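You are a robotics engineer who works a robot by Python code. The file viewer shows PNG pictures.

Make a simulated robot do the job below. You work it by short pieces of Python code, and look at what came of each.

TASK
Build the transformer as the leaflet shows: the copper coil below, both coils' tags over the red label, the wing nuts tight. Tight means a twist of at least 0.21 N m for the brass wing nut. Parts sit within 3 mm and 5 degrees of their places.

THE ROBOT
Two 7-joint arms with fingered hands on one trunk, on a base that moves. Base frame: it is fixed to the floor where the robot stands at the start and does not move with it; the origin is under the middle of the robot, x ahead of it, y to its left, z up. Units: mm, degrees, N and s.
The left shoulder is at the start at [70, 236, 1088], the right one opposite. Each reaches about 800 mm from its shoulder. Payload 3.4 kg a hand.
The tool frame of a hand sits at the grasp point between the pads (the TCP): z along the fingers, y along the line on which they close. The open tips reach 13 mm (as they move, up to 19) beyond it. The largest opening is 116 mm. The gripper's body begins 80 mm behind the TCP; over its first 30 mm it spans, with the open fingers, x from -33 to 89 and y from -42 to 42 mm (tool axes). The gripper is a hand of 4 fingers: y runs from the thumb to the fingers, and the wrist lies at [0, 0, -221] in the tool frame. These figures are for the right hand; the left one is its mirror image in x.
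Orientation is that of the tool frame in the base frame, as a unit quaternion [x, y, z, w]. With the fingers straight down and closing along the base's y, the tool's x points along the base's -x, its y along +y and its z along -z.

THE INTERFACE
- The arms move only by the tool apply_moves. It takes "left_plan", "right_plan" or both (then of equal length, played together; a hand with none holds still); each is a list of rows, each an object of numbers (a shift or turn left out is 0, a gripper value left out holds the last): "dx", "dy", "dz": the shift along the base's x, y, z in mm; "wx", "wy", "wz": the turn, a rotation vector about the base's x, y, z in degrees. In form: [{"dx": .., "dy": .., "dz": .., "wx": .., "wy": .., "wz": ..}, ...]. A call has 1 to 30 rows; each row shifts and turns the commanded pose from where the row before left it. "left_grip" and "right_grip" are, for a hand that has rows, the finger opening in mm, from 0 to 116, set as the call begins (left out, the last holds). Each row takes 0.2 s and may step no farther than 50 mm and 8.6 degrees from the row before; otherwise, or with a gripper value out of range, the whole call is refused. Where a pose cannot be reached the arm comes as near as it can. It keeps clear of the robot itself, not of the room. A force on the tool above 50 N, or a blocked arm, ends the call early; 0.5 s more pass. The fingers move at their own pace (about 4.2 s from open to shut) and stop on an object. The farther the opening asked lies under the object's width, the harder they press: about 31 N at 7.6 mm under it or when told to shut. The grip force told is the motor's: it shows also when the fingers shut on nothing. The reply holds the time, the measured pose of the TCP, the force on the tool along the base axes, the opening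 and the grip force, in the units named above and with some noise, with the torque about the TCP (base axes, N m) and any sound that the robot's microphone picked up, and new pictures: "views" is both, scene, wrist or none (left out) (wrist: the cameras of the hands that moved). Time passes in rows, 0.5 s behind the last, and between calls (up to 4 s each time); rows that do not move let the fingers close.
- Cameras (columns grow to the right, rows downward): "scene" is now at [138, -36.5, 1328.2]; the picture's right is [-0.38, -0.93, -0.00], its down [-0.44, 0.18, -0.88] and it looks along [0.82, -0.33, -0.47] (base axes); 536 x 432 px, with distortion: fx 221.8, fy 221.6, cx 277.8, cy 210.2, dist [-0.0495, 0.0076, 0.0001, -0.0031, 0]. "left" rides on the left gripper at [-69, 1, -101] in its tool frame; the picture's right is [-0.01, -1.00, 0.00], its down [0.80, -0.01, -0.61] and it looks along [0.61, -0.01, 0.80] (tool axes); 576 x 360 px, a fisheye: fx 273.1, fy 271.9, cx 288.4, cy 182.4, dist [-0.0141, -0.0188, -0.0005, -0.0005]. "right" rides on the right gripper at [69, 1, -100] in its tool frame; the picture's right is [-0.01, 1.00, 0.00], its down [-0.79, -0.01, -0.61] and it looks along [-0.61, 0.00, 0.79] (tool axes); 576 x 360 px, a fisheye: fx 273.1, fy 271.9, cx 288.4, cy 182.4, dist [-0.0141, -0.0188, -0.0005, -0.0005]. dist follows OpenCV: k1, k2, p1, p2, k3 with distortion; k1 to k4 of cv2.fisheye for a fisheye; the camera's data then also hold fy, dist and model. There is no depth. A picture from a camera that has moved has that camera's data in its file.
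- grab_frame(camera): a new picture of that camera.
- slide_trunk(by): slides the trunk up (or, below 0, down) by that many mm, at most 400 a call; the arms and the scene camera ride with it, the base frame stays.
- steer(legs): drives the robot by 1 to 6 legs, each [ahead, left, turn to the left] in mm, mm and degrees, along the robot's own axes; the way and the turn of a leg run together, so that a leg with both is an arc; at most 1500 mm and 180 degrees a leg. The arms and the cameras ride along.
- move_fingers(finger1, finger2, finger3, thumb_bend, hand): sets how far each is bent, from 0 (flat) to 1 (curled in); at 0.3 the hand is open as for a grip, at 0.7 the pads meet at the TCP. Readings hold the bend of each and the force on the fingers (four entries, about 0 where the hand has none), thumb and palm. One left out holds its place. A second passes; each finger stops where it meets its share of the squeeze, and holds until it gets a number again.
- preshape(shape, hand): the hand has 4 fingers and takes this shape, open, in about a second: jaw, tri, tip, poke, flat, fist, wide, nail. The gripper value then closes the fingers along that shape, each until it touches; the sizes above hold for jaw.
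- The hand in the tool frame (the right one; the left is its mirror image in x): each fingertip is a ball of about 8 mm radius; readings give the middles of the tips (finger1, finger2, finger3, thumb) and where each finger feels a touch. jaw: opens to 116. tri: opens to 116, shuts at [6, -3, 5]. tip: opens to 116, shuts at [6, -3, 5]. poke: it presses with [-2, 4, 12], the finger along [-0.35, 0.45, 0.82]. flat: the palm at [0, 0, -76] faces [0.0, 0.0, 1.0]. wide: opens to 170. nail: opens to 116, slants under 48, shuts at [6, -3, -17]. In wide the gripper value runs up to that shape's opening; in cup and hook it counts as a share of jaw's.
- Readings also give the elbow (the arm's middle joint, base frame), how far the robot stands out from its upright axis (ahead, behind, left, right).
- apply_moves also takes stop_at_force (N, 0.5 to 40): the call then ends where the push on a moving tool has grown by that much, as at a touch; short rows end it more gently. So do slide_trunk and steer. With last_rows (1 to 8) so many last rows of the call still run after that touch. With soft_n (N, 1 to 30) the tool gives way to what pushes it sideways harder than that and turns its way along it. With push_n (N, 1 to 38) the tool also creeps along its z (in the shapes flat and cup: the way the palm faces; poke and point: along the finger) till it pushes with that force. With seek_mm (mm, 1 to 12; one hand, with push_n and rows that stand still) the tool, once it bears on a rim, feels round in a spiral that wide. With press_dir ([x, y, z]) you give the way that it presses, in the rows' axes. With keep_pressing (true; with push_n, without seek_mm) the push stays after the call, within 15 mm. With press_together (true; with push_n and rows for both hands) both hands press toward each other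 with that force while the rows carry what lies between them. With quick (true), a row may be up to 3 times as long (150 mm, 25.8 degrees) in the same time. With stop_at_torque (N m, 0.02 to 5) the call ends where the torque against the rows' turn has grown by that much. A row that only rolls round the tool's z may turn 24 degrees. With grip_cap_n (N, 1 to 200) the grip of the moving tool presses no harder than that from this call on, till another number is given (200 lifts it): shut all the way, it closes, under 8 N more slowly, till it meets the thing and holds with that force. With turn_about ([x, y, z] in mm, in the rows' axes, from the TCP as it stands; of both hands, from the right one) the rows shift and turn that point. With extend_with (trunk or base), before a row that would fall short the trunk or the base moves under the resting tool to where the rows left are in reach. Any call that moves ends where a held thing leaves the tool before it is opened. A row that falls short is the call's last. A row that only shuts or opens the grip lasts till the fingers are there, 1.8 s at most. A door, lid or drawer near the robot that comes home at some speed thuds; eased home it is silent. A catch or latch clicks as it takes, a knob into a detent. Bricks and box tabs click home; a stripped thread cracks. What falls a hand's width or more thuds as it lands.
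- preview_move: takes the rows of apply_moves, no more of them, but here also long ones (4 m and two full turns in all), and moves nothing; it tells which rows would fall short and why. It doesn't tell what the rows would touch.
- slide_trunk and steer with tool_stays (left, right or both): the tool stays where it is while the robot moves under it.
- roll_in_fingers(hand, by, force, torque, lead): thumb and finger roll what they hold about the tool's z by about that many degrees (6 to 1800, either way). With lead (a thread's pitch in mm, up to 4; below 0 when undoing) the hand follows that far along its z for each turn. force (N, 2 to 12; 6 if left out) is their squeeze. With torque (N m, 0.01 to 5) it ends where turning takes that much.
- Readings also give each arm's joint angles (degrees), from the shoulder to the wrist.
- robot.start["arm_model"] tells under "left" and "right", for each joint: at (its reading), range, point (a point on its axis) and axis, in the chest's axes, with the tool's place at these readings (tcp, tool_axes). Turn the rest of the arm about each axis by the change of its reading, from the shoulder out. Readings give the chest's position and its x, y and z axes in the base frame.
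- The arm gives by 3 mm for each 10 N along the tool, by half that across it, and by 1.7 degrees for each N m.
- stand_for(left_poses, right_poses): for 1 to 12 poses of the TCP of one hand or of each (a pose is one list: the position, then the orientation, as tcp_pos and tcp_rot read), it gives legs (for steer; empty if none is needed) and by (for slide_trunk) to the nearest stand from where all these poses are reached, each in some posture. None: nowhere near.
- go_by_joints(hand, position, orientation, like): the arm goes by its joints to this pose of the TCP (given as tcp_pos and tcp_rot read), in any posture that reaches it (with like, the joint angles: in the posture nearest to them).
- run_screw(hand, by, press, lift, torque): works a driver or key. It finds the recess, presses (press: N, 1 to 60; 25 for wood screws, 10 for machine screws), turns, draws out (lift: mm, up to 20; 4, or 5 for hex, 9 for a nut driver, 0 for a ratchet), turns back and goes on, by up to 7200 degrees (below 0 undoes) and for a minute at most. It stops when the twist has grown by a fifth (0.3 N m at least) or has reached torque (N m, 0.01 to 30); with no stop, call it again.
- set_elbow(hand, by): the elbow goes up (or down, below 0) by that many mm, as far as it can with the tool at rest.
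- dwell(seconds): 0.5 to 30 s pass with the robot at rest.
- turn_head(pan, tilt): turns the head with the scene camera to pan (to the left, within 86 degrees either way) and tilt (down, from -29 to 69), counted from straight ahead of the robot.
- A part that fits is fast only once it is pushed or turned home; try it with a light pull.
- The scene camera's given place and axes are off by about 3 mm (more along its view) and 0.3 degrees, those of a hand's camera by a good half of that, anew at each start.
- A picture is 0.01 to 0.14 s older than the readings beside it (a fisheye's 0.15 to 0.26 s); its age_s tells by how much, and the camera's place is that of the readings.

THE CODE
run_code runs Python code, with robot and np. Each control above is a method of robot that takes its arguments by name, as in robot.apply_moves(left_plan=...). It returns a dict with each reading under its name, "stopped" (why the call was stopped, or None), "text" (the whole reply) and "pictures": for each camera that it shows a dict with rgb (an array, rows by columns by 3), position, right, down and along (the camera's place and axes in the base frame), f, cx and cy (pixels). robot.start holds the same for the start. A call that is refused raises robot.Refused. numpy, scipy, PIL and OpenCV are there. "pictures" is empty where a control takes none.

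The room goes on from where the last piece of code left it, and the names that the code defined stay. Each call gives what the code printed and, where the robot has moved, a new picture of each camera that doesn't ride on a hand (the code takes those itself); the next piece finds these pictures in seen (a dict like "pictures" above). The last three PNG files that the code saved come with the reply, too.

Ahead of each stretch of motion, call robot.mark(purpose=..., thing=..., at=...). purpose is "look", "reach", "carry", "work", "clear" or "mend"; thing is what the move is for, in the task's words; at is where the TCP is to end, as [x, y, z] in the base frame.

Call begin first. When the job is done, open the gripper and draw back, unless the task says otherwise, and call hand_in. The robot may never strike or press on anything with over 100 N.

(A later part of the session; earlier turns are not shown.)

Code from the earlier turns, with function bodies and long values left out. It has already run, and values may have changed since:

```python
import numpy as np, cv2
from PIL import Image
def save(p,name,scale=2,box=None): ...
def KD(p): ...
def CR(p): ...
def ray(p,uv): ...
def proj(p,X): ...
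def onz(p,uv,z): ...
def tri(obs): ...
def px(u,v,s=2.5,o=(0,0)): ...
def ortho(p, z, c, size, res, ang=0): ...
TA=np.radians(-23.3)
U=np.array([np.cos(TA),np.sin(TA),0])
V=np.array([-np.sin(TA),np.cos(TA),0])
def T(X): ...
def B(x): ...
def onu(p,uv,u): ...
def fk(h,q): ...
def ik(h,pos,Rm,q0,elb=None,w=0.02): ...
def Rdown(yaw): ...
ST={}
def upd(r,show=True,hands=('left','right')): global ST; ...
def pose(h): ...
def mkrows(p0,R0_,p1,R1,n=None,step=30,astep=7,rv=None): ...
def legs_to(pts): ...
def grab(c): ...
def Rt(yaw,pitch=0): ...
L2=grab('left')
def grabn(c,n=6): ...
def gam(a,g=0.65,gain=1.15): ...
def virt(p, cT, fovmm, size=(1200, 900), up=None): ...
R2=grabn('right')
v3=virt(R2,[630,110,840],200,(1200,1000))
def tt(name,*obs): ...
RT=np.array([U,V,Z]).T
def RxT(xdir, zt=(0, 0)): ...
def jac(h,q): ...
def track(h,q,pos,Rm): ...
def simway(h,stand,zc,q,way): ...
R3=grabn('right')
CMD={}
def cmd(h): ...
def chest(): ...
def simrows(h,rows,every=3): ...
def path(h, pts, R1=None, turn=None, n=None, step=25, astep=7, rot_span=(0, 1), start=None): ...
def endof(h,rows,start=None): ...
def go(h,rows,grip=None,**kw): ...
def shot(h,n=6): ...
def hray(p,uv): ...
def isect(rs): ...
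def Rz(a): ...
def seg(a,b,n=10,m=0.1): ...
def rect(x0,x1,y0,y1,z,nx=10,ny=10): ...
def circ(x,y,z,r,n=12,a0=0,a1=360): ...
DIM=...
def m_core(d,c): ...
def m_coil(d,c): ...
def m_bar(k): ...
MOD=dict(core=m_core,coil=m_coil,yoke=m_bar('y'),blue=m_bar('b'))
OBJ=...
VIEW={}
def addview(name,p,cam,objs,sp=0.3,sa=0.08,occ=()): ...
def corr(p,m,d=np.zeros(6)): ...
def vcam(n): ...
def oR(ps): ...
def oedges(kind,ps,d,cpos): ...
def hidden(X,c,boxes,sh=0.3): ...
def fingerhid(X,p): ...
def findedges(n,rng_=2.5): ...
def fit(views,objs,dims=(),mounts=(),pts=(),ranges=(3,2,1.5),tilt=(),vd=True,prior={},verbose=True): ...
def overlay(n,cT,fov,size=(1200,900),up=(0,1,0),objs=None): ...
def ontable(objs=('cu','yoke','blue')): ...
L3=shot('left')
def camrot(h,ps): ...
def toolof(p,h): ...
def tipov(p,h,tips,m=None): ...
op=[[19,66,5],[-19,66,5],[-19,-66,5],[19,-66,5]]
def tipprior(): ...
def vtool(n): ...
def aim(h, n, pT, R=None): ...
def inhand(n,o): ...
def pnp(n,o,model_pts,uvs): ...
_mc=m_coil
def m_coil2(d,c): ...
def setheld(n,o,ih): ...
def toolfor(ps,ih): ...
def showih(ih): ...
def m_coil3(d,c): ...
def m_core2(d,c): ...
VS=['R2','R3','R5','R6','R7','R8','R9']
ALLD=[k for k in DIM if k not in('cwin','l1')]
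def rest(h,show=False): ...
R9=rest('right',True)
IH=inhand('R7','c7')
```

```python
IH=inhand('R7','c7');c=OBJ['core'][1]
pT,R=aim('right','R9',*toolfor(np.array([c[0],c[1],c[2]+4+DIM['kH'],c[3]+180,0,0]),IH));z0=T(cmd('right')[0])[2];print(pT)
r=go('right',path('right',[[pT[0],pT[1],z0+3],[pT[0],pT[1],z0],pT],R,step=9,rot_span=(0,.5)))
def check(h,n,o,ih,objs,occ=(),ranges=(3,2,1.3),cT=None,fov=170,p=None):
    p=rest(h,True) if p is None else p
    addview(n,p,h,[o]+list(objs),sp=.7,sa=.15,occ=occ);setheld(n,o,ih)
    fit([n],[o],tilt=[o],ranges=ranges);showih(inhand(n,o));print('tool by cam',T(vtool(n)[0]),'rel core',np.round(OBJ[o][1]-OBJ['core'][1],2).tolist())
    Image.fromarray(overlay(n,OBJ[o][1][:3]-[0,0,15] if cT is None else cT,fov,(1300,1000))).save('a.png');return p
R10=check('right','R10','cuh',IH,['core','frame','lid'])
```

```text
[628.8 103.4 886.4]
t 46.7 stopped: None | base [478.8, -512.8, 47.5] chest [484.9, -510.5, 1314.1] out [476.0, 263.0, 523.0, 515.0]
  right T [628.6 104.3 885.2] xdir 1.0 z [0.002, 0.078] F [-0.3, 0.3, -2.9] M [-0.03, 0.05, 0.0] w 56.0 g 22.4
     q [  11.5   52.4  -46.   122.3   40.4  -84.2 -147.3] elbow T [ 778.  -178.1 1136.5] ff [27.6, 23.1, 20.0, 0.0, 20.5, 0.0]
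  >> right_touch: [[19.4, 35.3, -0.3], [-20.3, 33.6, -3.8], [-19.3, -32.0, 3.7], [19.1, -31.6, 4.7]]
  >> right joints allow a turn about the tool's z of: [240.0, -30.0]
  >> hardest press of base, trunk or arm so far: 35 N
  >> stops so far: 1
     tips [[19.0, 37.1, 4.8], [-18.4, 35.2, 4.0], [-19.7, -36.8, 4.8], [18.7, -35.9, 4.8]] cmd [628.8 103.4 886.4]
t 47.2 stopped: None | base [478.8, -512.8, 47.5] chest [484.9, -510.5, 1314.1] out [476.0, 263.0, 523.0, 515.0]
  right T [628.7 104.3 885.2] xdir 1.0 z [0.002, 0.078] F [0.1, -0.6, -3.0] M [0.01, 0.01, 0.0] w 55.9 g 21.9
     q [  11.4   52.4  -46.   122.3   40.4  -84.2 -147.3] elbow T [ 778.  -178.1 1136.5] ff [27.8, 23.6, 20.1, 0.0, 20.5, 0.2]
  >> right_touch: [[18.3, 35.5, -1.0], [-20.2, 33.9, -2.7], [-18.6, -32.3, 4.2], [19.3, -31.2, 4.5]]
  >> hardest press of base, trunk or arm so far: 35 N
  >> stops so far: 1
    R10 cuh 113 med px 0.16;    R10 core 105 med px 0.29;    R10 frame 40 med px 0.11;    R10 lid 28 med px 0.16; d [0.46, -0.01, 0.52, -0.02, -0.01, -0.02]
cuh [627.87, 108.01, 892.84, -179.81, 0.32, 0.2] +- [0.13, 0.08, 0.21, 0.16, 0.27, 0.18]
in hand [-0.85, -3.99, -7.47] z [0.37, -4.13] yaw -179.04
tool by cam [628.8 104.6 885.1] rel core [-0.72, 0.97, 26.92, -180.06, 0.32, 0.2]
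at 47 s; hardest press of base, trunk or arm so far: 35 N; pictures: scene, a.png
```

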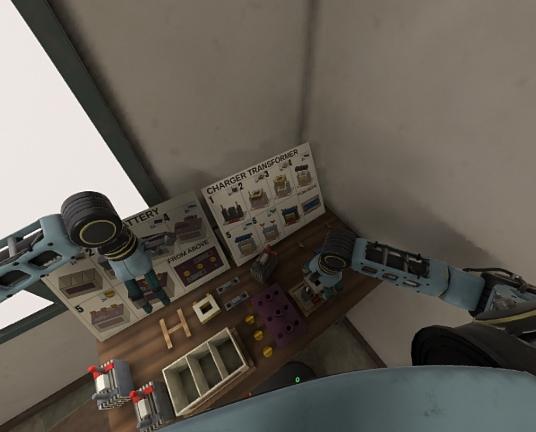

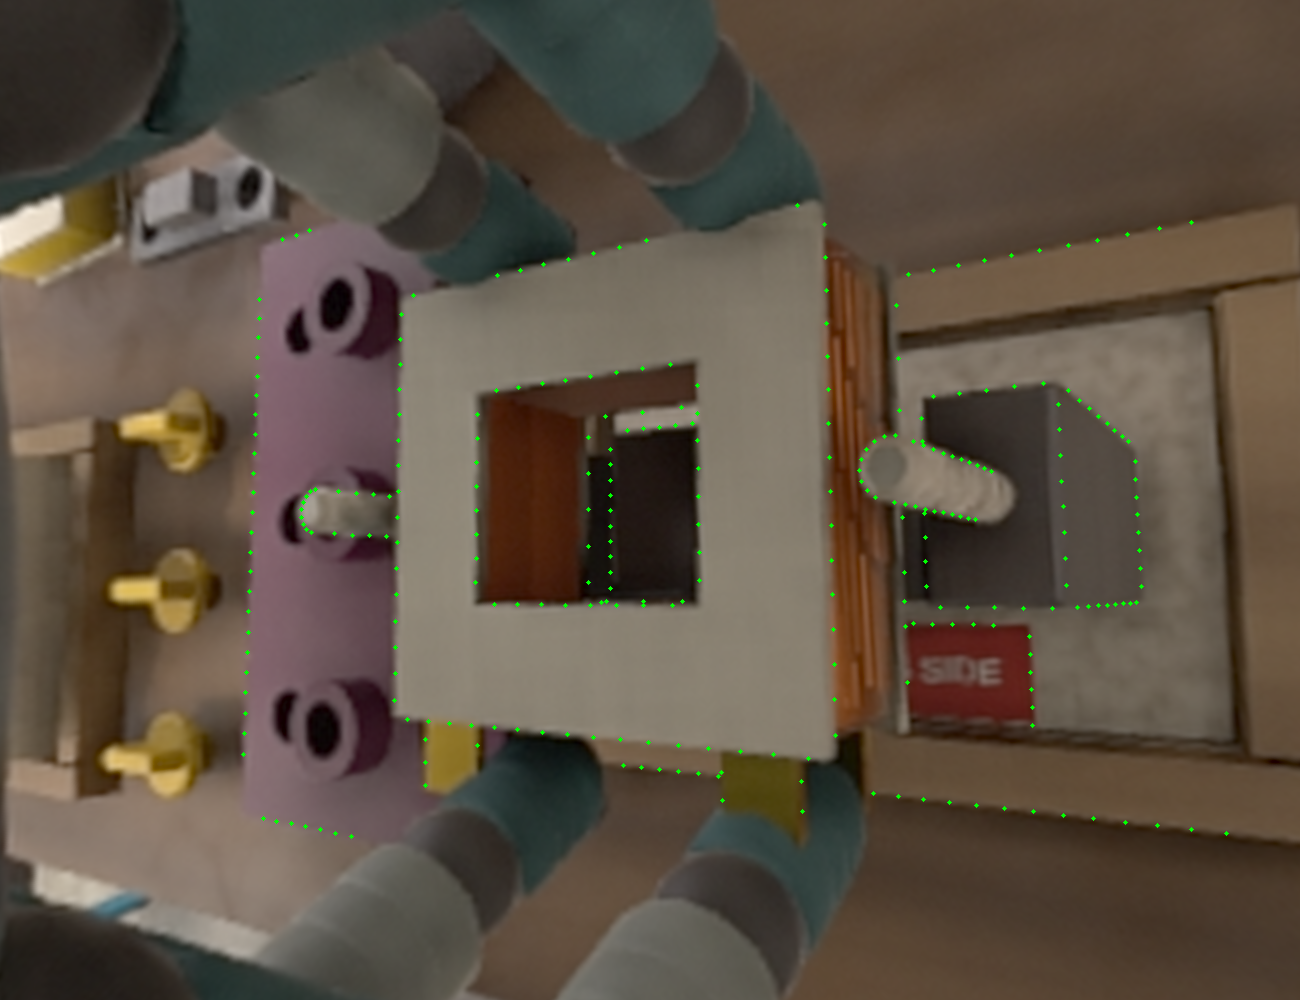

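```python
def row(du=0,dv=0,dz=0,wz=0,wu=0,wv=0):
    d=RT@[du,dv,dz];w=RT@[wu,wv,wz];return dict(zip(['dx','dy','dz','wx','wy','wz'],map(float,np.r_[d,w])))
rows=[row(.8,-1.1,-1),row(dz=-1),row(dz=-1),row(dz=-1),row(dz=-1),row(dz=-1),row(dz=-1.5),row(dz=-2)]+[row(dz=-4)]*10+[row(dz=-1)]*5
r=go('right',rows,stop_at_force=5)
R11=check('right','R11','cuh',IH,['core','frame','lid'])
```

```text
t 52.4 stopped: stopped in row 23 (right hand): the force on the tool changed by as much as was asked; the commanded pose now lies on the row's line, as far along as the tool got | base [478.8, -512.8, 47.5] chest [484.9, -510.6, 1314.0] out [476.0, 263.0, 523.0, 506.0]
  right T [630.3 102.6 835.7] xdir 1.0 z [0.001, 0.08] F [0.5, 0.9, -1.1] M [0.01, 0.05, 0.0] w 55.8 g 22.1
     q [  10.    49.5  -49.4  114.    36.3  -77.1 -149.3] elbow T [ 767.2 -176.4 1127.7] ff [30.8, 25.2, 20.8, 0.0, 20.6, 0.1]
  >> right_touch: [[19.5, 35.6, -1.3], [-20.7, 34.2, -2.5], [-19.5, -32.3, 4.0], [17.8, -31.8, 3.5]]
  >> right joints allow a turn about the tool's z of: [240.0, -30.0]
  >> hardest press of base, trunk or arm so far: 35 N
  >> stops so far: 1
  >> stopped in row 23 (right hand): the force on the tool changed by as much as was asked; the commanded pose now lies on the row's line, as far along as the tool got
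     tips [[19.0, 37.1, 4.8], [-19.2, 33.7, 4.0], [-19.7, -36.8, 4.8], [18.7, -35.9, 4.8]] cmd [630.3 102.6 835.7]
t 52.9 stopped: None | base [478.8, -512.8, 47.5] chest [484.8, -510.6, 1314.1] out [476.0, 263.0, 523.0, 506.0]
  right T [630.2 102.6 835.8] xdir 1.0 z [0.001, 0.08] F [0.0, -1.3, -1.6] M [0.01, 0.05, -0.02] w 55.8 g 22.1
     q [   9.9   49.5  -49.4  114.    36.2  -77.1 -149.3] elbow T [ 767.2 -176.4 1127.7] ff [30.7, 25.1, 20.9, 0.1, 20.7, 0.0]
  >> right_touch: [[18.9, 35.3, -1.7], [-21.2, 33.9, -3.4], [-18.8, -31.8, 4.1], [18.1, -31.0, 4.0]]
  >> hardest press of base, trunk or arm so far: 35 N
  >> stops so far: 1
    R11 cuh 53 med px 0.19;    R11 core 148 med px 0.42;    R11 frame 48 med px 0.14;    R11 lid 39 med px 0.34; d [0.73, -0.24, 0.55, -0.01, -0.0, -0.04]
cuh [629.19, 106.71, 842.89, -180.3, 0.88, 0.21] +- [0.21, 0.1, 0.28, 0.22, 0.47, 0.41]
in hand [-1.1, -3.91, -7.46] z [0.43, -3.59] yaw -178.55
tool by cam [630.4 103.4 835.2] rel core [0.6, -0.33, -23.03, -180.55, 0.88, 0.21]
at 53 s; hardest press of base, trunk or arm so far: 35 N; pictures: scene, a.png
```

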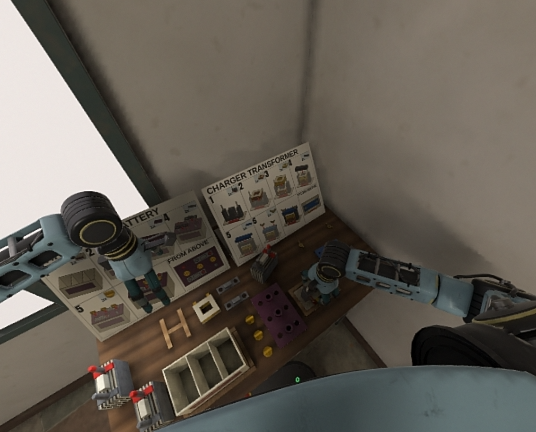

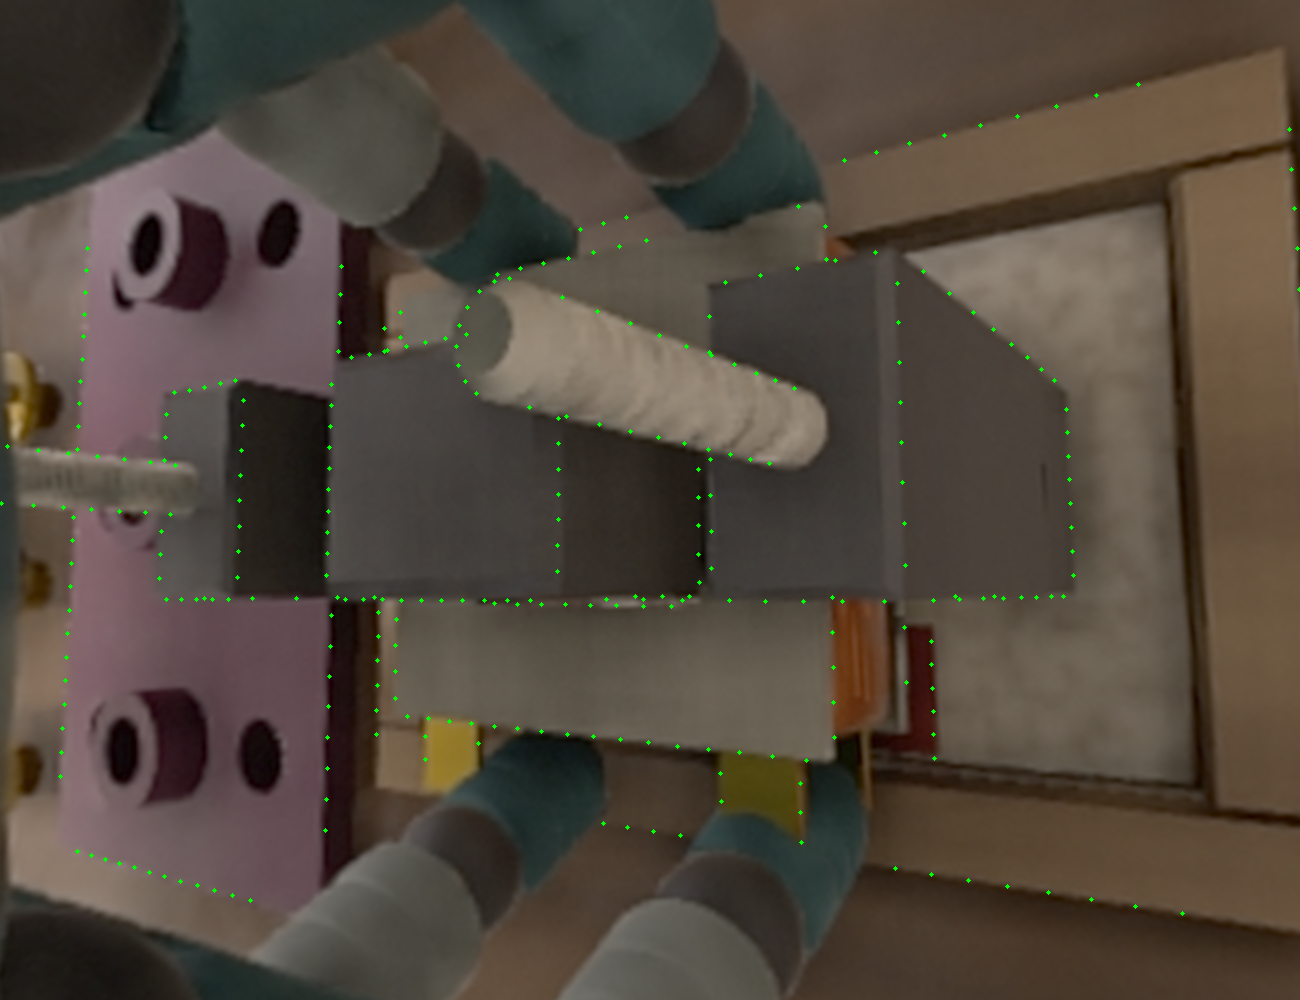

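```python
robot.mark(purpose="clear",thing="copper coil",at=B([630,100,935]).tolist())
r=go('right',[row()],grip=84)
p=T(cmd('right')[0])
r=go('right',path('right',[[p[0],p[1],935]],n=5))
assert r['stopped'] is None
def go2(lrows,rrows,lg=None,rg=None,**kw):
    n=max(len(lrows),len(rrows));lrows=lrows+[row()]*(n-len(lrows));rrows=rrows+[row()]*(n-len(rrows))
    a=dict(left_plan=lrows,right_plan=rrows)
    if lg is not None:a['left_grip']=lg
    if rg is not None:a['right_grip']=rg
    e=dict(left=endof('left',lrows),right=endof('right',rrows));r=upd(robot.apply_moves(**a,**kw))
    if r['stopped'] is None:CMD.update(e)
    else:CMD.clear()
    return r
addview('L3',L3,'left',['ye'],sp=1,sa=.15);OBJ['ye'][1][2]=824.4
fit(['L3'],['ye'],vd=False,ranges=(4,2),prior={'ye':(OBJ['ye'][1].copy(),[50,50,.1,50,1,1])})
y=OBJ['ye'][1];g=y[:3]+Rz(y[3])@[0,4.5,0]
lr=path('left',[[g[0],g[1],1000],[g[0],g[1],862]],RxT(180+y[3]),n=10)
rr=path('right',[[760,95,945],[775,92,925]],RxT(-76),n=10)
simrows('left',lr,0);print(simrows('right',rr,0))
R12=shot('right');save(R12,'right.png',2)
```

```text
t 54.2 stopped: None | base [478.8, -512.8, 47.5] chest [484.5, -510.7, 1314.1] out [476.0, 263.0, 523.0, 506.0]
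  right T [630.  102.  834.7] xdir 1.0 z [0.003, 0.08] F [-0.2, -1.3, -0.8] M [0.03, -0.02, -0.01] w 83.6 g 0.1
     q [   9.8   49.7  -49.5  114.1   36.2  -76.9 -149.3] elbow T [ 768.9 -179.8 1127.6] ff [0.1, 0.0, 0.0, 0.0, 0.0, 0.0]
  >> right joints allow a turn about the tool's z of: [240.0, -30.0]
  >> hardest press of base, trunk or arm so far: 35 N
  >> stops so far: 1
     tips [[19.3, 50.6, 5.0], [-19.1, 50.7, 4.3], [-19.0, -50.3, 5.3], [18.5, -49.7, 4.4]] cmd [630.2 102.6 835.8]
t 55.7 stopped: None | base [478.8, -512.8, 47.5] chest [484.5, -510.6, 1314.1] out [476.0, 263.0, 523.0, 525.0]
  right T [630.  102.7 932.7] xdir 1.0 z [0.003, 0.082] F [-0.6, 0.3, 1.3] M [0.01, 0.01, 0.01] w 82.8 g 0.2
     q [  14.8   56.   -43.5  129.1   46.4  -89.5 -144.8] elbow T [ 791.3 -172.4 1156.4] ff [0.0, 0.1, 0.1, 0.1, 0.0, 0.0]
  >> right joints allow a turn about the tool's z of: [260.0, -30.0]
  >> hardest press of base, trunk or arm so far: 35 N
  >> stops so far: 1
     tips [[19.3, 50.6, 5.0], [-18.8, 49.7, 3.1], [-19.0, -50.3, 5.3], [18.5, -49.7, 4.4]] cmd [630.2 102.6 935. ]
    L3 ye 132 med px 0.14; d [0.0, 0.0, 0.0, 0.0, 0.0, 0.0]
ye [314.71, 246.54, 824.42, 4.06, 0.0, 0.0] +- [0.1, 0.1, 0.1, 0.22]
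   sim 9 [313. 249. 862.] [ 50.  42. -86. 105.  55. -76.  90.] err 0 elbow [  24.  205. 1172.]
   sim 9 [773.  91. 924.] [  3.  63. -21. 112.  58. -86. -94.] err 0 elbow [ 802. -210. 1183.]
803.9186615337148
at 56 s; hardest press of base, trunk or arm so far: 35 N; pictures: scene, right.png
```

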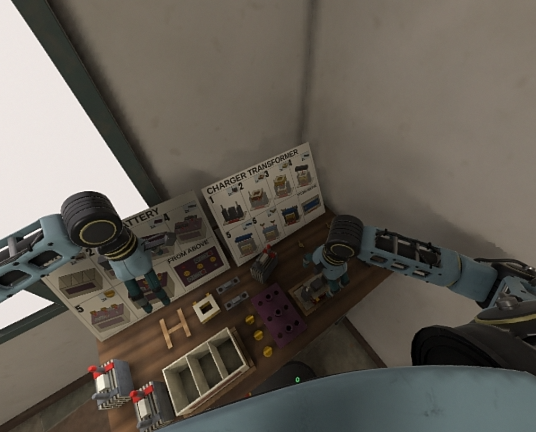

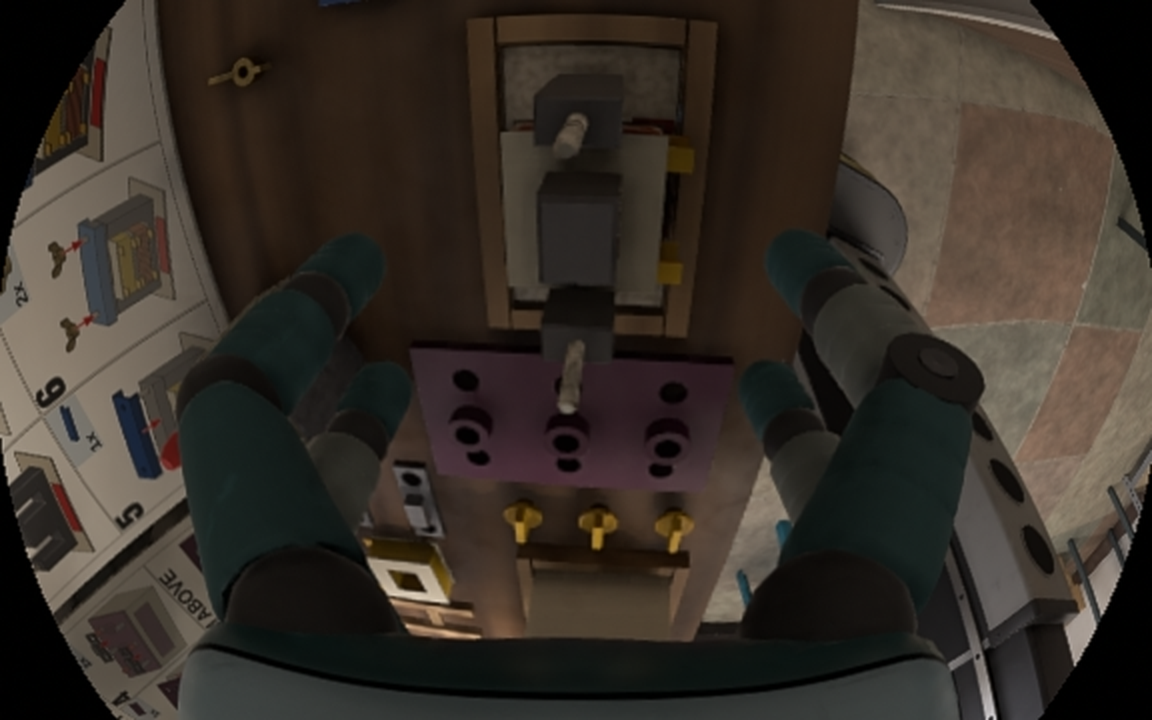

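```python
rr=path('right',[[780,98,950],[805,98,885]],RxT(-76),n=10)
mu=simrows('right',rr,0);assert mu<830
robot.mark(purpose="reach",thing="yellow coil",at=B([g[0],g[1],817]).tolist())
r=go2(lr,rr,lg=84,rg=46)
L4=rest('left');R13=shot('right')
addview('L4',L4,'left',['ye'],sp=.6,sa=.15)
VIEW['R2']['objs']+=['ye'] if 'ye' not in VIEW['R2']['objs'] else []
R2['tcp'],R2['R']=toolof(R2,'right');R2['tips']=np.array(op,float)
fit(['L4'],['ye'],vd=False,ranges=(5,3),verbose=False)
fit(['L3','L4'],['ye'],mounts=['left'],ranges=(3,1.5),pts=[tipprior],prior={'ye':(np.r_[OBJ['ye'][1][:2],824.4,4,0,0],[50,50,1.5,50,1,1])})
print('tool by cam',T(vtool('L4')[0]))
Image.fromarray(overlay('L4',OBJ['ye'][1][:3],200,(1000,1000))).save('a.png');save(R13,'right.png',2.5)
```

```text
sim 9 [803.  97. 884.] [   6.   60.  -25.  101.   56.  -81. -101.] err 0 elbow [ 796. -201. 1170.]
t 59.0 stopped: None | base [478.8, -512.8, 47.5] chest [485.8, -512.0, 1315.2] out [455.0, 263.0, 461.0, 540.0]
  left T [314.  249.5 863.8] xdir -175.8 z [-0.002, -0.0] F [-1.6, 0.8, 0.2] M [-0.01, 0.0, 0.04] w 83.4 g 0.0
     q [ 49.6  42.1 -86.  105.7  54.4 -76.3  90. ] elbow T [  23.1  202.1 1174.2] ff [0.0, 0.0, 0.1, 0.0, 0.1, 0.0]
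  right T [804.8  98.2 883.9] xdir -75.9 z [-0.005, -0.006] F [0.1, -0.2, -0.6] M [-0.01, -0.01, -0.02] w 45.2 g 0.1
     q [   5.7   59.3  -23.9  101.1   56.6  -81.4 -101.4] elbow T [ 798.1 -199.  1164.8] ff [0.0, 0.0, 0.0, 0.0, 0.0, 0.1]
  >> left joints allow a turn about the tool's z of: [280.0, -140.0]
  >> right joints allow a turn about the tool's z of: [330.0, -70.0]
  >> hardest press of base, trunk or arm so far: 35 N
  >> stops so far: 1
    L3 ye 133 med px 0.11; d [-0.24, 0.09, -1.23, 0.02, 0.02, 0.03]
    L4 ye 131 med px 0.17; d [0.09, -0.03, 0.46, -0.09, 0.02, -0.01]
ye [313.87, 247.14, 824.31, 3.99, 0.0, 0.0] +- [1.2, 0.7, 1.13, 0.22]
mount left [-0.79, 0.53, -0.09, -0.08, 0.01, 0.02] +- [0.37, 0.58, 1.43, 0.12, 0.14, 0.14]
tool by cam [312.6 249.5 862.2]
at 59 s; hardest press of base, trunk or arm so far: 35 N; pictures: scene, a.png, right.png
```

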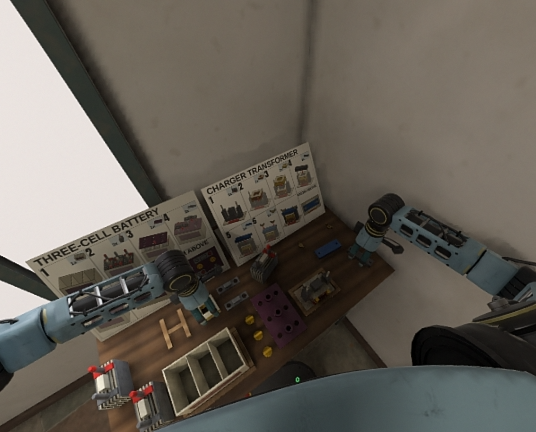

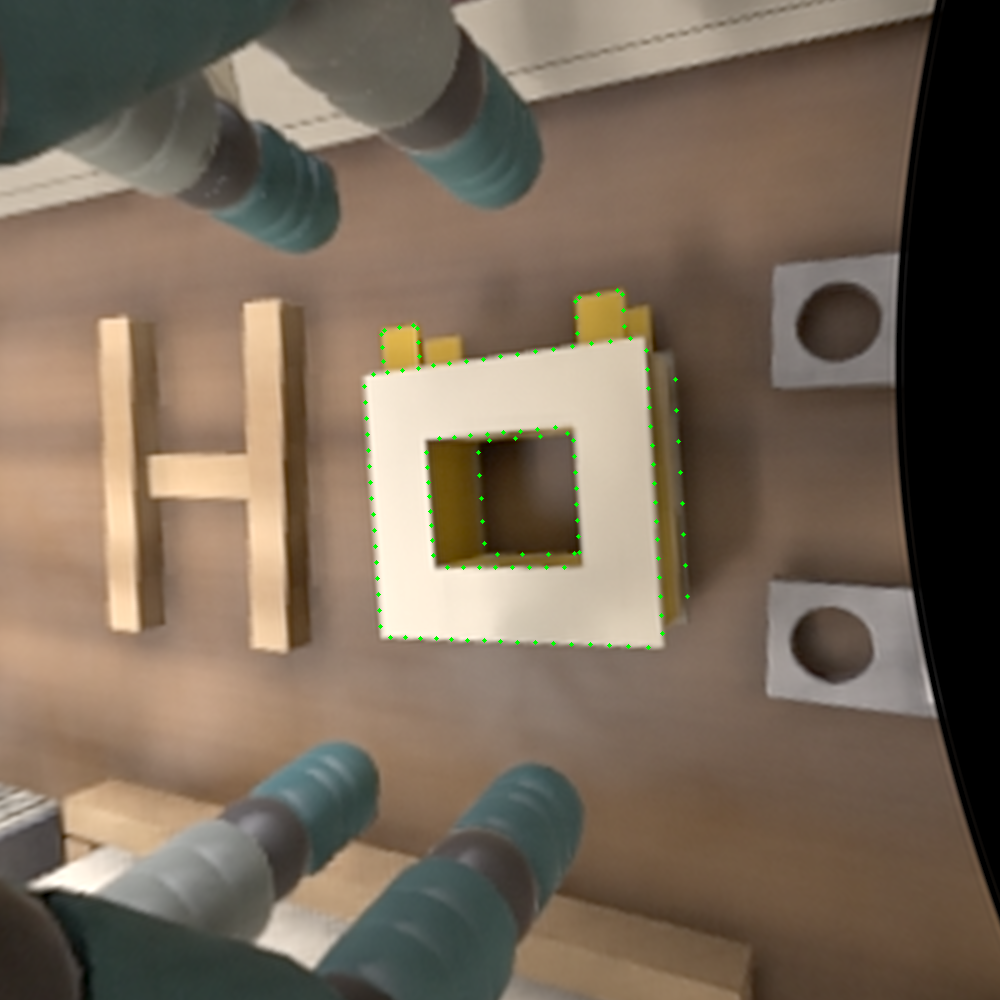

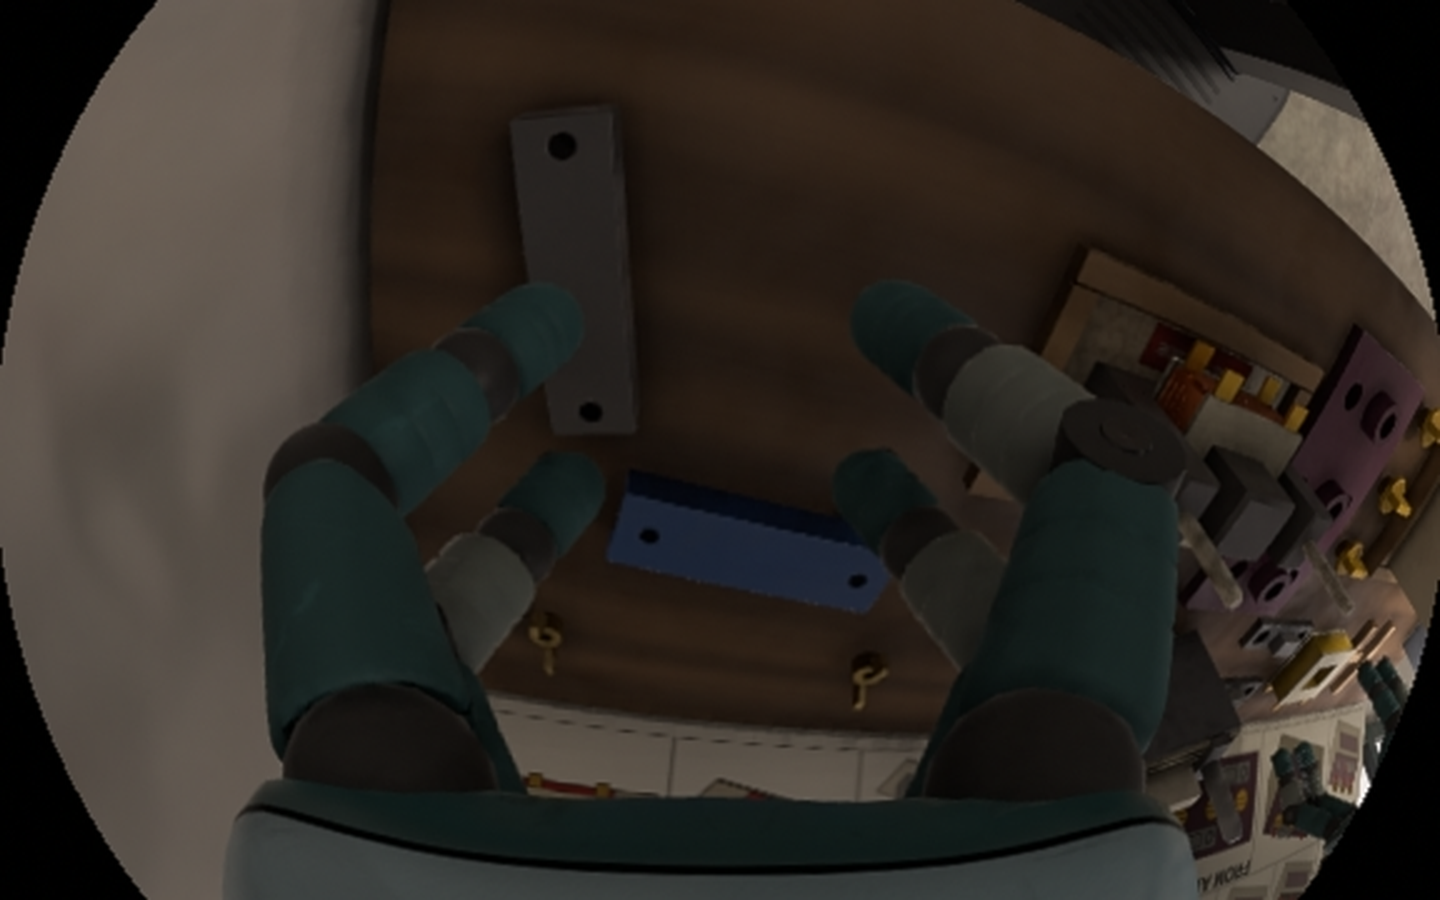

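```python
y=OBJ['ye'][1];g=y[:3]+Rz(y[3])@[0,4.2,-7.5]
off=T(vtool('L4')[0])-T(L4['tcp'])
r=upd(robot.slide_trunk(by=-40));CMD.clear()
d=g-(T(pose('left')[0])+off);print(d)
assert np.abs(d).max()<12
r=go('left',[row(*(d/2))]*2,stop_at_force=6)
assert r['stopped'] is None
r=go('left',[row()],grip=45,grip_cap_n=22)
print(T(toolof(grab('left'),'left')[0]),g)
L5=shot('left');save(L5,'left.png',2.5)
```

```text
t 60.6 stopped: None | base [478.8, -512.8, 47.5] chest [485.9, -511.5, 1273.9] out [454.0, 263.0, 461.0, 539.0]
  left T [314.6 248.3 822.3] xdir -175.8 z [0.0, 0.0] F [-0.3, -0.1, 0.0] M [0.0, 0.02, -0.02] w 83.4 g 0.0
     q [ 49.9  42.1 -86.1 105.8  54.6 -76.3  90.1] elbow T [  23.5  205.5 1130.4] ff [0.0, 0.1, 0.1, 0.1, 0.0, 0.0]
  right T [805.8  96.5 844.3] xdir -75.9 z [-0.005, -0.006] F [0.0, 0.3, -0.8] M [-0.01, 0.03, -0.04] w 45.2 g 0.0
     q [   5.1   59.   -23.1  101.3   56.3  -81.8 -101.5] elbow T [ 795.5 -202.3 1127.5] ff [0.0, 0.0, 0.0, 0.0, 0.1, 0.0]
  >> hardest press of base, trunk or arm so far: 35 N
  >> stops so far: 1
[ 0.2  3.  -4. ]
t 61.5 stopped: None | base [478.8, -512.8, 47.5] chest [486.1, -511.2, 1273.9] out [456.0, 263.0, 460.0, 539.0]
  left T [313.8 252.1 817.9] xdir -175.8 z [-0.002, -0.0] F [0.3, 0.4, 0.2] M [-0.02, -0.02, -0.02] w 83.4 g 0.0
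     q [ 49.7  41.8 -86.2 104.6  54.5 -75.8  89.5] elbow T [  26.5  202.3 1134.5] ff [0.0, 0.0, 0.0, 0.2, 0.0, 0.0]
  >> left joints allow a turn about the tool's z of: [270.0, -140.0]
  >> hardest press of base, trunk or arm so far: 35 N
  >> stops so far: 1
     tips [[-17.8, 49.8, 4.5], [18.6, 49.8, 4.2], [19.3, -49.9, 3.7], [-18.8, -50.0, 4.9]] cmd [314.8 251.3 818.3]
t 63.0 stopped: None | base [478.8, -512.8, 47.5] chest [486.1, -511.2, 1273.9] out [455.0, 263.0, 460.0, 539.0]
  left T [313.6 252.  817.6] xdir -175.8 z [-0.002, -0.0] F [-0.7, 0.4, 0.3] M [-0.04, 0.03, 0.02] w 57.2 g 22.5
     q [ 49.7  41.7 -86.2 104.6  54.6 -75.8  89.5] elbow T [  26.5  205.7 1130. ] ff [23.1, 22.7, 19.3, 0.0, 20.7, 0.0]
  >> left_touch: [[-19.3, 33.0, -1.3], [18.6, 32.9, -2.0], [19.7, -33.3, 3.9], [-18.6, -32.4, 4.7]]
  >> left joints allow a turn about the tool's z of: [270.0, -140.0]
  >> hardest press of base, trunk or arm so far: 35 N
  >> stops so far: 1
     tips [[-19.8, 34.0, 4.1], [18.2, 33.5, 3.6], [18.7, -37.9, 5.1], [-18.9, -38.5, 3.4]] cmd [314.8 251.3 818.3]
[313.5 251.  818.8] [313.6 251.3 816.8]
at 63 s; hardest press of base, trunk or arm so far: 35 N; pictures: scene, left.png
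```

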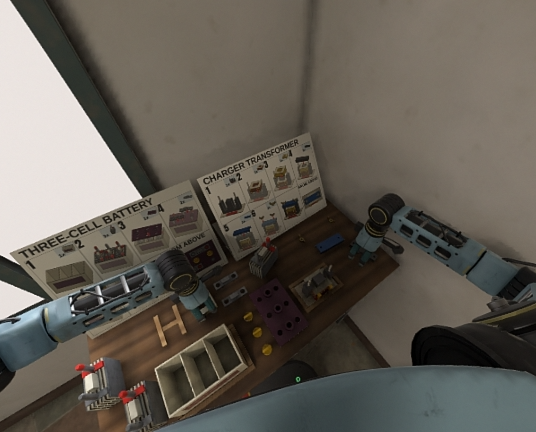

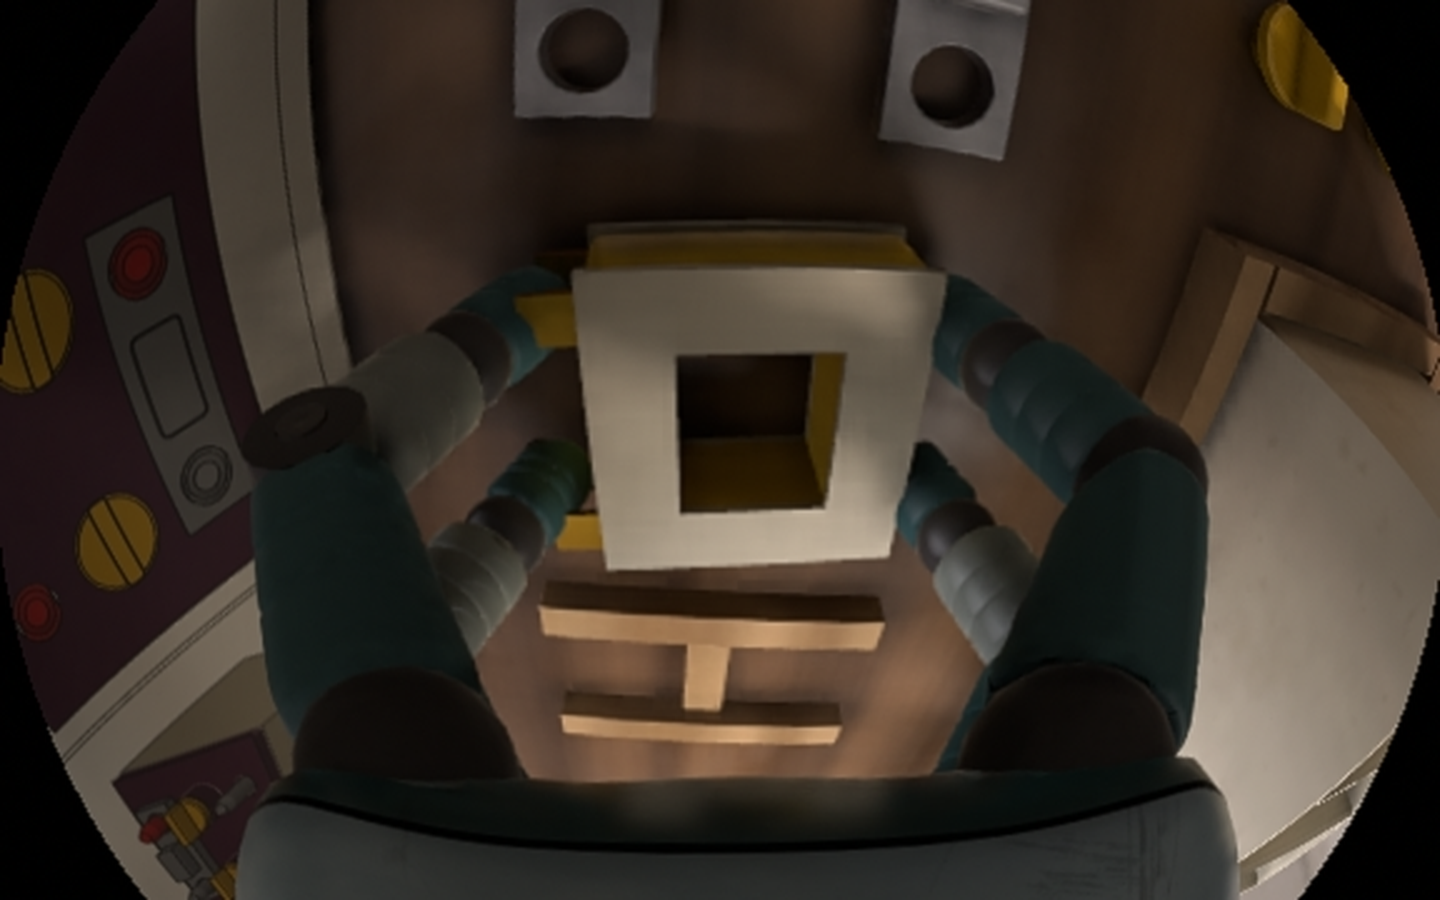

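```python
OBJ['yeh']=['coil',OBJ['ye'][1].copy()]
addview('L5',L5,'left',['yeh']);kx,ky,kH=DIM['kx'],DIM['ky'],DIM['kH']
pnp('L5','yeh',[(kx,ky,0),(kx,-ky,0),(-kx,-ky,0),(-kx,ky,0),(kx,ky,-kH),(kx,-ky,-kH)],[px(572,270),px(946,274),px(889,556),px(608,570),px(588,224),px(905,228)])
fit(['L5'],['yeh'],tilt=['yeh'],vd=False);IHL=inhand('L5','yeh');showih(IHL)
tt('red post',(R2,px(821,462)),(R3,px(1031,230)));tt('grey post',(R2,px(910,435)),(R3,px(1155,183)))
print('cell foot',T(onz(R3,[px(920,72),px(1060,8)],801)))
c=OBJ['core'][1]
pT,R=toolfor(np.array([c[0],c[1],945,c[3]+180,0,0]),IHL);print(pT)
p=T(cmd('left')[0])
up=path('left',[[p[0],p[1],880]],n=3)
rows=up+path('left',[[p[0],p[1],985],[340,225,985],[450,110,975],pT],R,turn=-184,n=24,start=endof('left',up))
simrows('left',rows,2)
dn=path('left',[pT-[0,0,80]],n=3,start=endof('left',rows));simrows('left',rows+dn,0)
print(robot.preview_move(left_plan=rows+dn)['text'])
```

```text
pnp [314.6 246.1 826.5   3.7   3.5   0.7] 0.6845924122237221
    L5 yeh 117 med px 0.18; d [0.0, 0.0, 0.0, 0.0, 0.0, 0.0]
yeh [314.73, 246.2, 827.02, 3.66, 3.98, -0.07] +- [0.11, 0.05, 0.15, 0.14, 0.23, 0.2]
in hand [-0.85, -4.91, -8.17] z [0.3, -4.06] yaw -179.62
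red post [560.5 272.5 924.1] [0.1, 0.1]
grey post [507.2 246.6 927.2] [0.5, 0.7]
cell foot [[580.7 259.8 801. ]
 [500.1 222.7 801. ]]
[629.5 102.7 936.5]
   sim 0 [313. 251. 840.] [ 51.  43. -85. 108.  56. -78.  90.] err 0 elbow [  20.  208. 1138.]
   sim 2 [313. 251. 881.] [ 54.  45. -83. 113.  60. -83.  91.] err 0 elbow [  14.  213. 1152.]
   sim 4 [314. 249. 916.] [ 59.  46. -82. 117.  64. -86.  78.] err 0 elbow [  12.  220. 1168.]
   sim 6 [323. 240. 948.] [ 63.  45. -82. 121.  68. -90.  67.] err 0 elbow [  18.  228. 1181.]
   sim 8 [345. 221. 968.] [ 66.  41. -83. 122.  69. -93.  57.] err 0 elbow [  40.  238. 1185.]
   sim 10 [372. 199. 974.] [ 68.  34. -84. 122.  70. -94.  48.] err 0 elbow [  71.  246. 1185.]
   sim 12 [400. 179. 974.] [ 69.  27. -86. 119.  70. -94.  37.] err 0 elbow [ 105.  250. 1185.]
   sim 14 [430. 161. 972.] [ 71.  20. -89. 115.  70. -94.  26.] err 0 elbow [ 141.  250. 1187.]
   sim 16 [461. 145. 968.] [ 72.  12. -91. 110.  70. -93.  13.] err 0 elbow [ 177.  246. 1189.]
   sim 18 [493. 131. 963.] [ 73.   5. -93. 103.  70. -91.  -1.] err 0 elbow [ 211.  237. 1193.]
   sim 20 [526. 120. 958.] [ 74.  -3. -94.  95.  71. -89. -16.] err 0 elbow [ 244.  224. 1197.]
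   sim 22 [559. 111. 951.] [ 75. -10. -96.  86.  72. -87. -33.] err 0 elbow [ 275.  206. 1201.]
   sim 24 [593. 105. 945.] [ 75. -18. -97.  74.  73. -85. -51.] err 0 elbow [ 304.  182. 1204.]
   sim 26 [627. 102. 937.] [ 55. -23. -78.  62.  45. -98. -75.] err 33 elbow [ 311.  136. 1140.]
   sim 29 [627. 102. 857.] [ 39. -23. -68.  54.  23. -94. -83.] err 72 elbow [ 297.   99. 1094.]
left hand would fall short: row 27, 28, 29, 30 (row 27: the arm would meet the robot's body; short by 16.0 mm and 7.0 degrees; no clear posture reaches the last pose from here; it does with the base -71.0 mm ahead and -71.0 to the left; it does with the tool turned by [-6.0, -14.0, -1.0] degrees about the base axes; with extend_with the robot looks for a place from which the rows are in reach)
left fingertips at the last pose, as now bent (base frame): [[837.0, -422.0, 851.0], [872.0, -436.0, 851.0], [900.0, -370.0, 855.0], [865.0, -355.0, 856.0]]
at 63 s; hardest press of base, trunk or arm so far: 35 N; pictures: scene
```

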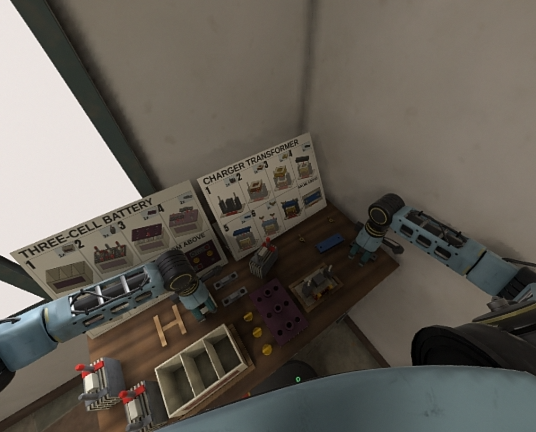

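```python
Rb=Rz(57.4)
for z in(200,250,300):print([ (Rb.T@(onz(L2,px(*uv),z)-[397.3,-726.5,0])).round(0) for uv in[(1063,92),(1075,60),(857,50)]])
def simrows_at(h,rows,stand,zc,q0,start,every=0):
    C=B([stand[0],stand[1],zc]);Rc=Rz(stand[2]+np.degrees(TA));C=C+Rc@[7,-3,0];q=np.array(q0,float);p,R=start;m=[]
    for k in range(4):q,e=track(h,q,Rc.T@(p-C),Rc.T@R)
    for i,rw in enumerate(rows):
        p,R=endof(h,[rw],(p,R));q,e=track(h,q,Rc.T@(p-C),Rc.T@R);m.append(q[1])
    print(stand,q.round(0),'min j2 %.0f err %.0f'%(min(m),e),T(C+Rc@fk(h,q)[2][3]).round(0))
for st in[(361,-245,71),(325,-104,59),(335,-150,60),(340,-170,60),(340,-150,57),(345,-190,62)]:
    simrows_at('left',rows+dn,st,1274,ST['left_joint angles'],cmd('left'))
```

```text
[array([-80., 108., 200.]), array([-85.,  52., 200.]), array([229., 145., 200.])]
[array([-54., 109., 250.]), array([-58.,  56., 250.]), array([239., 145., 250.])]
[array([-28., 111., 300.]), array([-32.,  61., 300.]), array([249., 144., 300.])]
(361, -245, 71) [  67.  -17. -102.   55.   70.  -74.  -83.] min j2 -17 err 0 [ 338.   86. 1169.]
(325, -104, 59) [  66.  -17. -105.   70.   67.  -77.  -55.] min j2 -17 err 0 [ 370.  223. 1164.]
(335, -150, 60) [  66.  -11. -103.   71.   67.  -77.  -61.] min j2 -11 err 0 [ 358.  198. 1164.]
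(340, -170, 60) [  67.   -8. -102.   72.   66.  -77.  -63.] min j2 -8 err 0 [ 354.  187. 1163.]
(340, -150, 57) [  66.   -6. -102.   77.   65.  -78.  -58.] min j2 -6 err 0 [ 364.  214. 1161.]
(345, -190, 62) [  67.   -9. -102.   70.   67.  -76.  -67.] min j2 -9 err 0 [ 348.  167. 1164.]
at 63 s; hardest press of base, trunk or arm so far: 35 N; pictures: none, as the robot has not moved
```

```python
robot.mark(purpose="carry",thing="yellow coil",at=B([629,103,858]).tolist())
up=path('left',[[p[0],p[1],880]],n=3);s=endof('left',up)
rows=up+path('left',[[p[0],p[1],975],[345,175,975]],Rz(-62)@s[1],n=8,start=s)
r=go('left',rows);assert r['stopped'] is None and r['left_grasp_force']>15
lg=legs_to([(329,-100,57)]);print(lg)
r=upd(robot.steer(legs=lg,tool_stays='right'));CMD.clear();print(T(np.r_[r['robot x, y, heading'][:2],0]))
def xdir(R): return np.degrees(np.arctan2(R[:,0]@V,R[:,0]@U))
tn=-(xdir(cmd('left')[1])%360);print(tn)
rows=path('left',[[490,110,975],pT],R,turn=tn,n=14)
simrows('left',rows,3);dn=path('left',[pT-[0,0,80]],n=3,start=endof('left',rows))
print(robot.preview_move(left_plan=rows+dn)['text'])
```

```text
t 65.6 stopped: None | base [478.8, -512.8, 47.5] chest [485.7, -510.7, 1272.9] out [455.0, 263.0, 452.0, 540.0]
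  left T [343.1 177.6 974.9] xdir 122.2 z [-0.003, -0.003] F [0.0, 0.1, -2.4] M [0.01, -0.02, 0.02] w 57.2 g 22.8
     q [ 65.7  40.1 -83.5 129.7  69.9 -94.6  49. ] elbow T [  44.2  237.7 1183. ] ff [23.6, 22.6, 19.5, 0.0, 20.8, 0.0]
  >> left_touch: [[-18.9, 33.3, -1.8], [18.7, 33.4, -1.9], [18.8, -32.9, 4.8], [-18.8, -33.2, 3.5]]
  >> left joints allow a turn about the tool's z of: [220.0, -130.0]
  >> hardest press of base, trunk or arm so far: 35 N
  >> stops so far: 1
     tips [[-19.8, 34.0, 4.1], [18.2, 33.5, 3.6], [18.7, -37.9, 5.1], [-18.9, -38.5, 3.4]] cmd [345. 175. 975.]
[[54.86654220097091, 13.468313010138159, -13.799999999999997]]
t 68.2 stopped: None | base [520.9, -465.0, 34.0] chest [521.1, -464.3, 1273.6] out [488.0, 263.0, 452.0, 505.0]
  left T [433.1 219.6 975.5] xdir 108.5 z [-0.004, -0.005] F [-1.7, 0.6, -2.4] M [0.01, 0.02, -0.02] w 57.2 g 21.8
     q [ 65.7  40.  -83.4 129.7  70.  -94.6  49.1] elbow T [ 156.9  346.9 1185.1] ff [23.6, 22.7, 19.4, 0.0, 20.8, 0.1]
  right T [806.5 100.5 844.5] xdir -76.1 z [-0.003, -0.01] F [0.4, 1.1, -0.1] M [0.02, 0.02, 0.01] w 45.2 g 0.0
     q [  17.1   47.7  -34.3  101.2   48.6  -88.9 -105.6] elbow T [ 775.  -206.1 1093. ] ff [0.1, 0.0, 0.0, 0.0, 0.0, 0.0]
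  >> left_touch: [[-19.5, 33.1, -1.8], [19.5, 32.7, -1.9], [18.6, -32.9, 4.1], [-19.6, -33.2, 4.4]]
  >> hardest press of base, trunk or arm so far: 35 N
  >> stops so far: 1
[336.7 -94.5   0. ]
-108.5184777026034
   sim 0 [440. 203. 976.] [ 66.  36. -85. 129.  70. -95.  45.] err 0 elbow [ 173.  350. 1180.]
   sim 3 [472. 163. 972.] [ 68.  25. -89. 125.  69. -96.  30.] err 0 elbow [ 230.  343. 1178.]
   sim 6 [514. 132. 965.] [ 70.  13. -92. 117.  69. -94.  11.] err 0 elbow [ 284.  325. 1181.]
   sim 9 [561. 112. 954.] [ 72.   2. -95. 104.  70. -91. -13.] err 0 elbow [ 330.  301. 1188.]
   sim 12 [611. 103. 941.] [ 74.  -8. -97.  89.  71. -87. -40.] err 0 elbow [ 367.  270. 1195.]
   sim 13 [628. 102. 937.] [ 74. -11. -98.  84.  72. -86. -49.] err 0 elbow [ 378.  258. 1197.]
every row is in reach
left fingertips at the last pose, as now bent (base frame): [[836.0, -424.0, 849.0], [872.0, -439.0, 849.0], [899.0, -372.0, 853.0], [864.0, -358.0, 854.0]]
at 68 s; hardest press of base, trunk or arm so far: 35 N; pictures: scene
```

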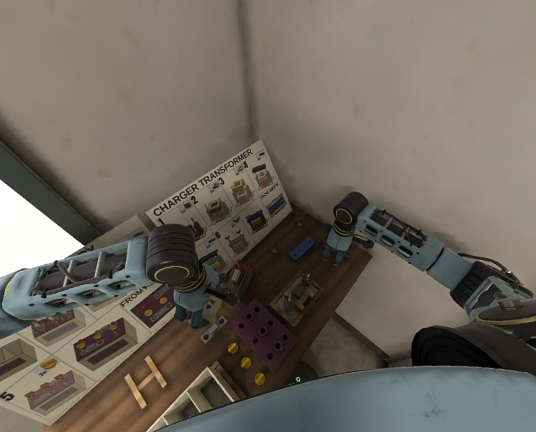

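```python
r=go('left',rows);assert r['stopped'] is None
OBJ['cup']=['coil',np.array([c[0],c[1],c[2]-23.8,c[3]+180,0,0.])]
L6=check('left','L6','yeh',IHL,['core','frame','lid','blue'],occ=['cup'],ranges=(4,2.5,1.3),cT=[630,107,870],fov=300)
R14=shot('right');save(R14,'right.png',2)
```

```text
t 71.8 stopped: None | base [520.9, -465.1, 34.0] chest [521.9, -466.2, 1273.8] out [488.0, 263.0, 296.0, 507.0]
  left T [628.7 100.6 935.7] xdir 0.7 z [0.004, 0.068] F [0.0, 0.1, -1.7] M [0.01, 0.04, -0.02] w 57.2 g 21.7
     q [ 73.6 -11.3 -97.7  84.1  71.1 -86.4 -49.1] elbow T [ 375.5  253.8 1194.9] ff [23.8, 22.9, 19.5, 0.1, 20.9, 0.0]
  >> left_touch: [[-19.5, 33.1, -2.0], [18.9, 33.3, -1.8], [18.7, -33.1, 3.9], [-19.1, -32.7, 4.7]]
  >> left joints allow a turn about the tool's z of: [120.0, -230.0]
  >> hardest press of base, trunk or arm so far: 35 N
  >> stops so far: 1
     tips [[-19.8, 34.0, 4.1], [18.2, 33.5, 3.6], [18.7, -37.9, 5.1], [-18.9, -38.5, 3.4]] cmd [629.5 102.7 936.5]
t 72.3 stopped: None | base [520.9, -465.1, 34.0] chest [521.9, -466.2, 1273.8] out [488.0, 263.0, 296.0, 507.0]
  left T [628.7 100.5 935.6] xdir 0.7 z [0.004, 0.068] F [-0.1, 0.2, -3.0] M [0.0, 0.0, -0.03] w 57.2 g 22.3
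     q [ 73.6 -11.3 -97.7  84.   71.1 -86.4 -49.1] elbow T [ 375.5  253.8 1194.9] ff [23.9, 22.9, 19.5, 0.0, 20.8, 0.0]
  >> left_touch: [[-19.3, 33.4, -2.2], [18.7, 32.7, -2.1], [18.5, -33.0, 3.6], [-18.8, -32.2, 3.9]]
  >> hardest press of base, trunk or arm so far: 35 N
  >> stops so far: 1
    L6 yeh 113 med px 0.18;    L6 core 117 med px 0.34;    L6 frame 35 med px 0.09;    L6 blue 32 med px 0.13; d [3.38, -0.82, -0.82, -0.17, 0.17, -0.08]
yeh [631.1, 106.11, 943.11, -179.5, -0.46, -0.51] +- [0.18, 0.13, 0.31, 0.16, 0.28, 0.19]
in hand [-1.19, -5.01, -8.25] z [-0.12, -4.41] yaw -179.76
tool by cam [632.4 101.7 934.5] rel core [2.51, -0.94, 77.18, -179.75, -0.46, -0.51]
at 72 s; hardest press of base, trunk or arm so far: 35 N; pictures: scene, a.png, right.png
```

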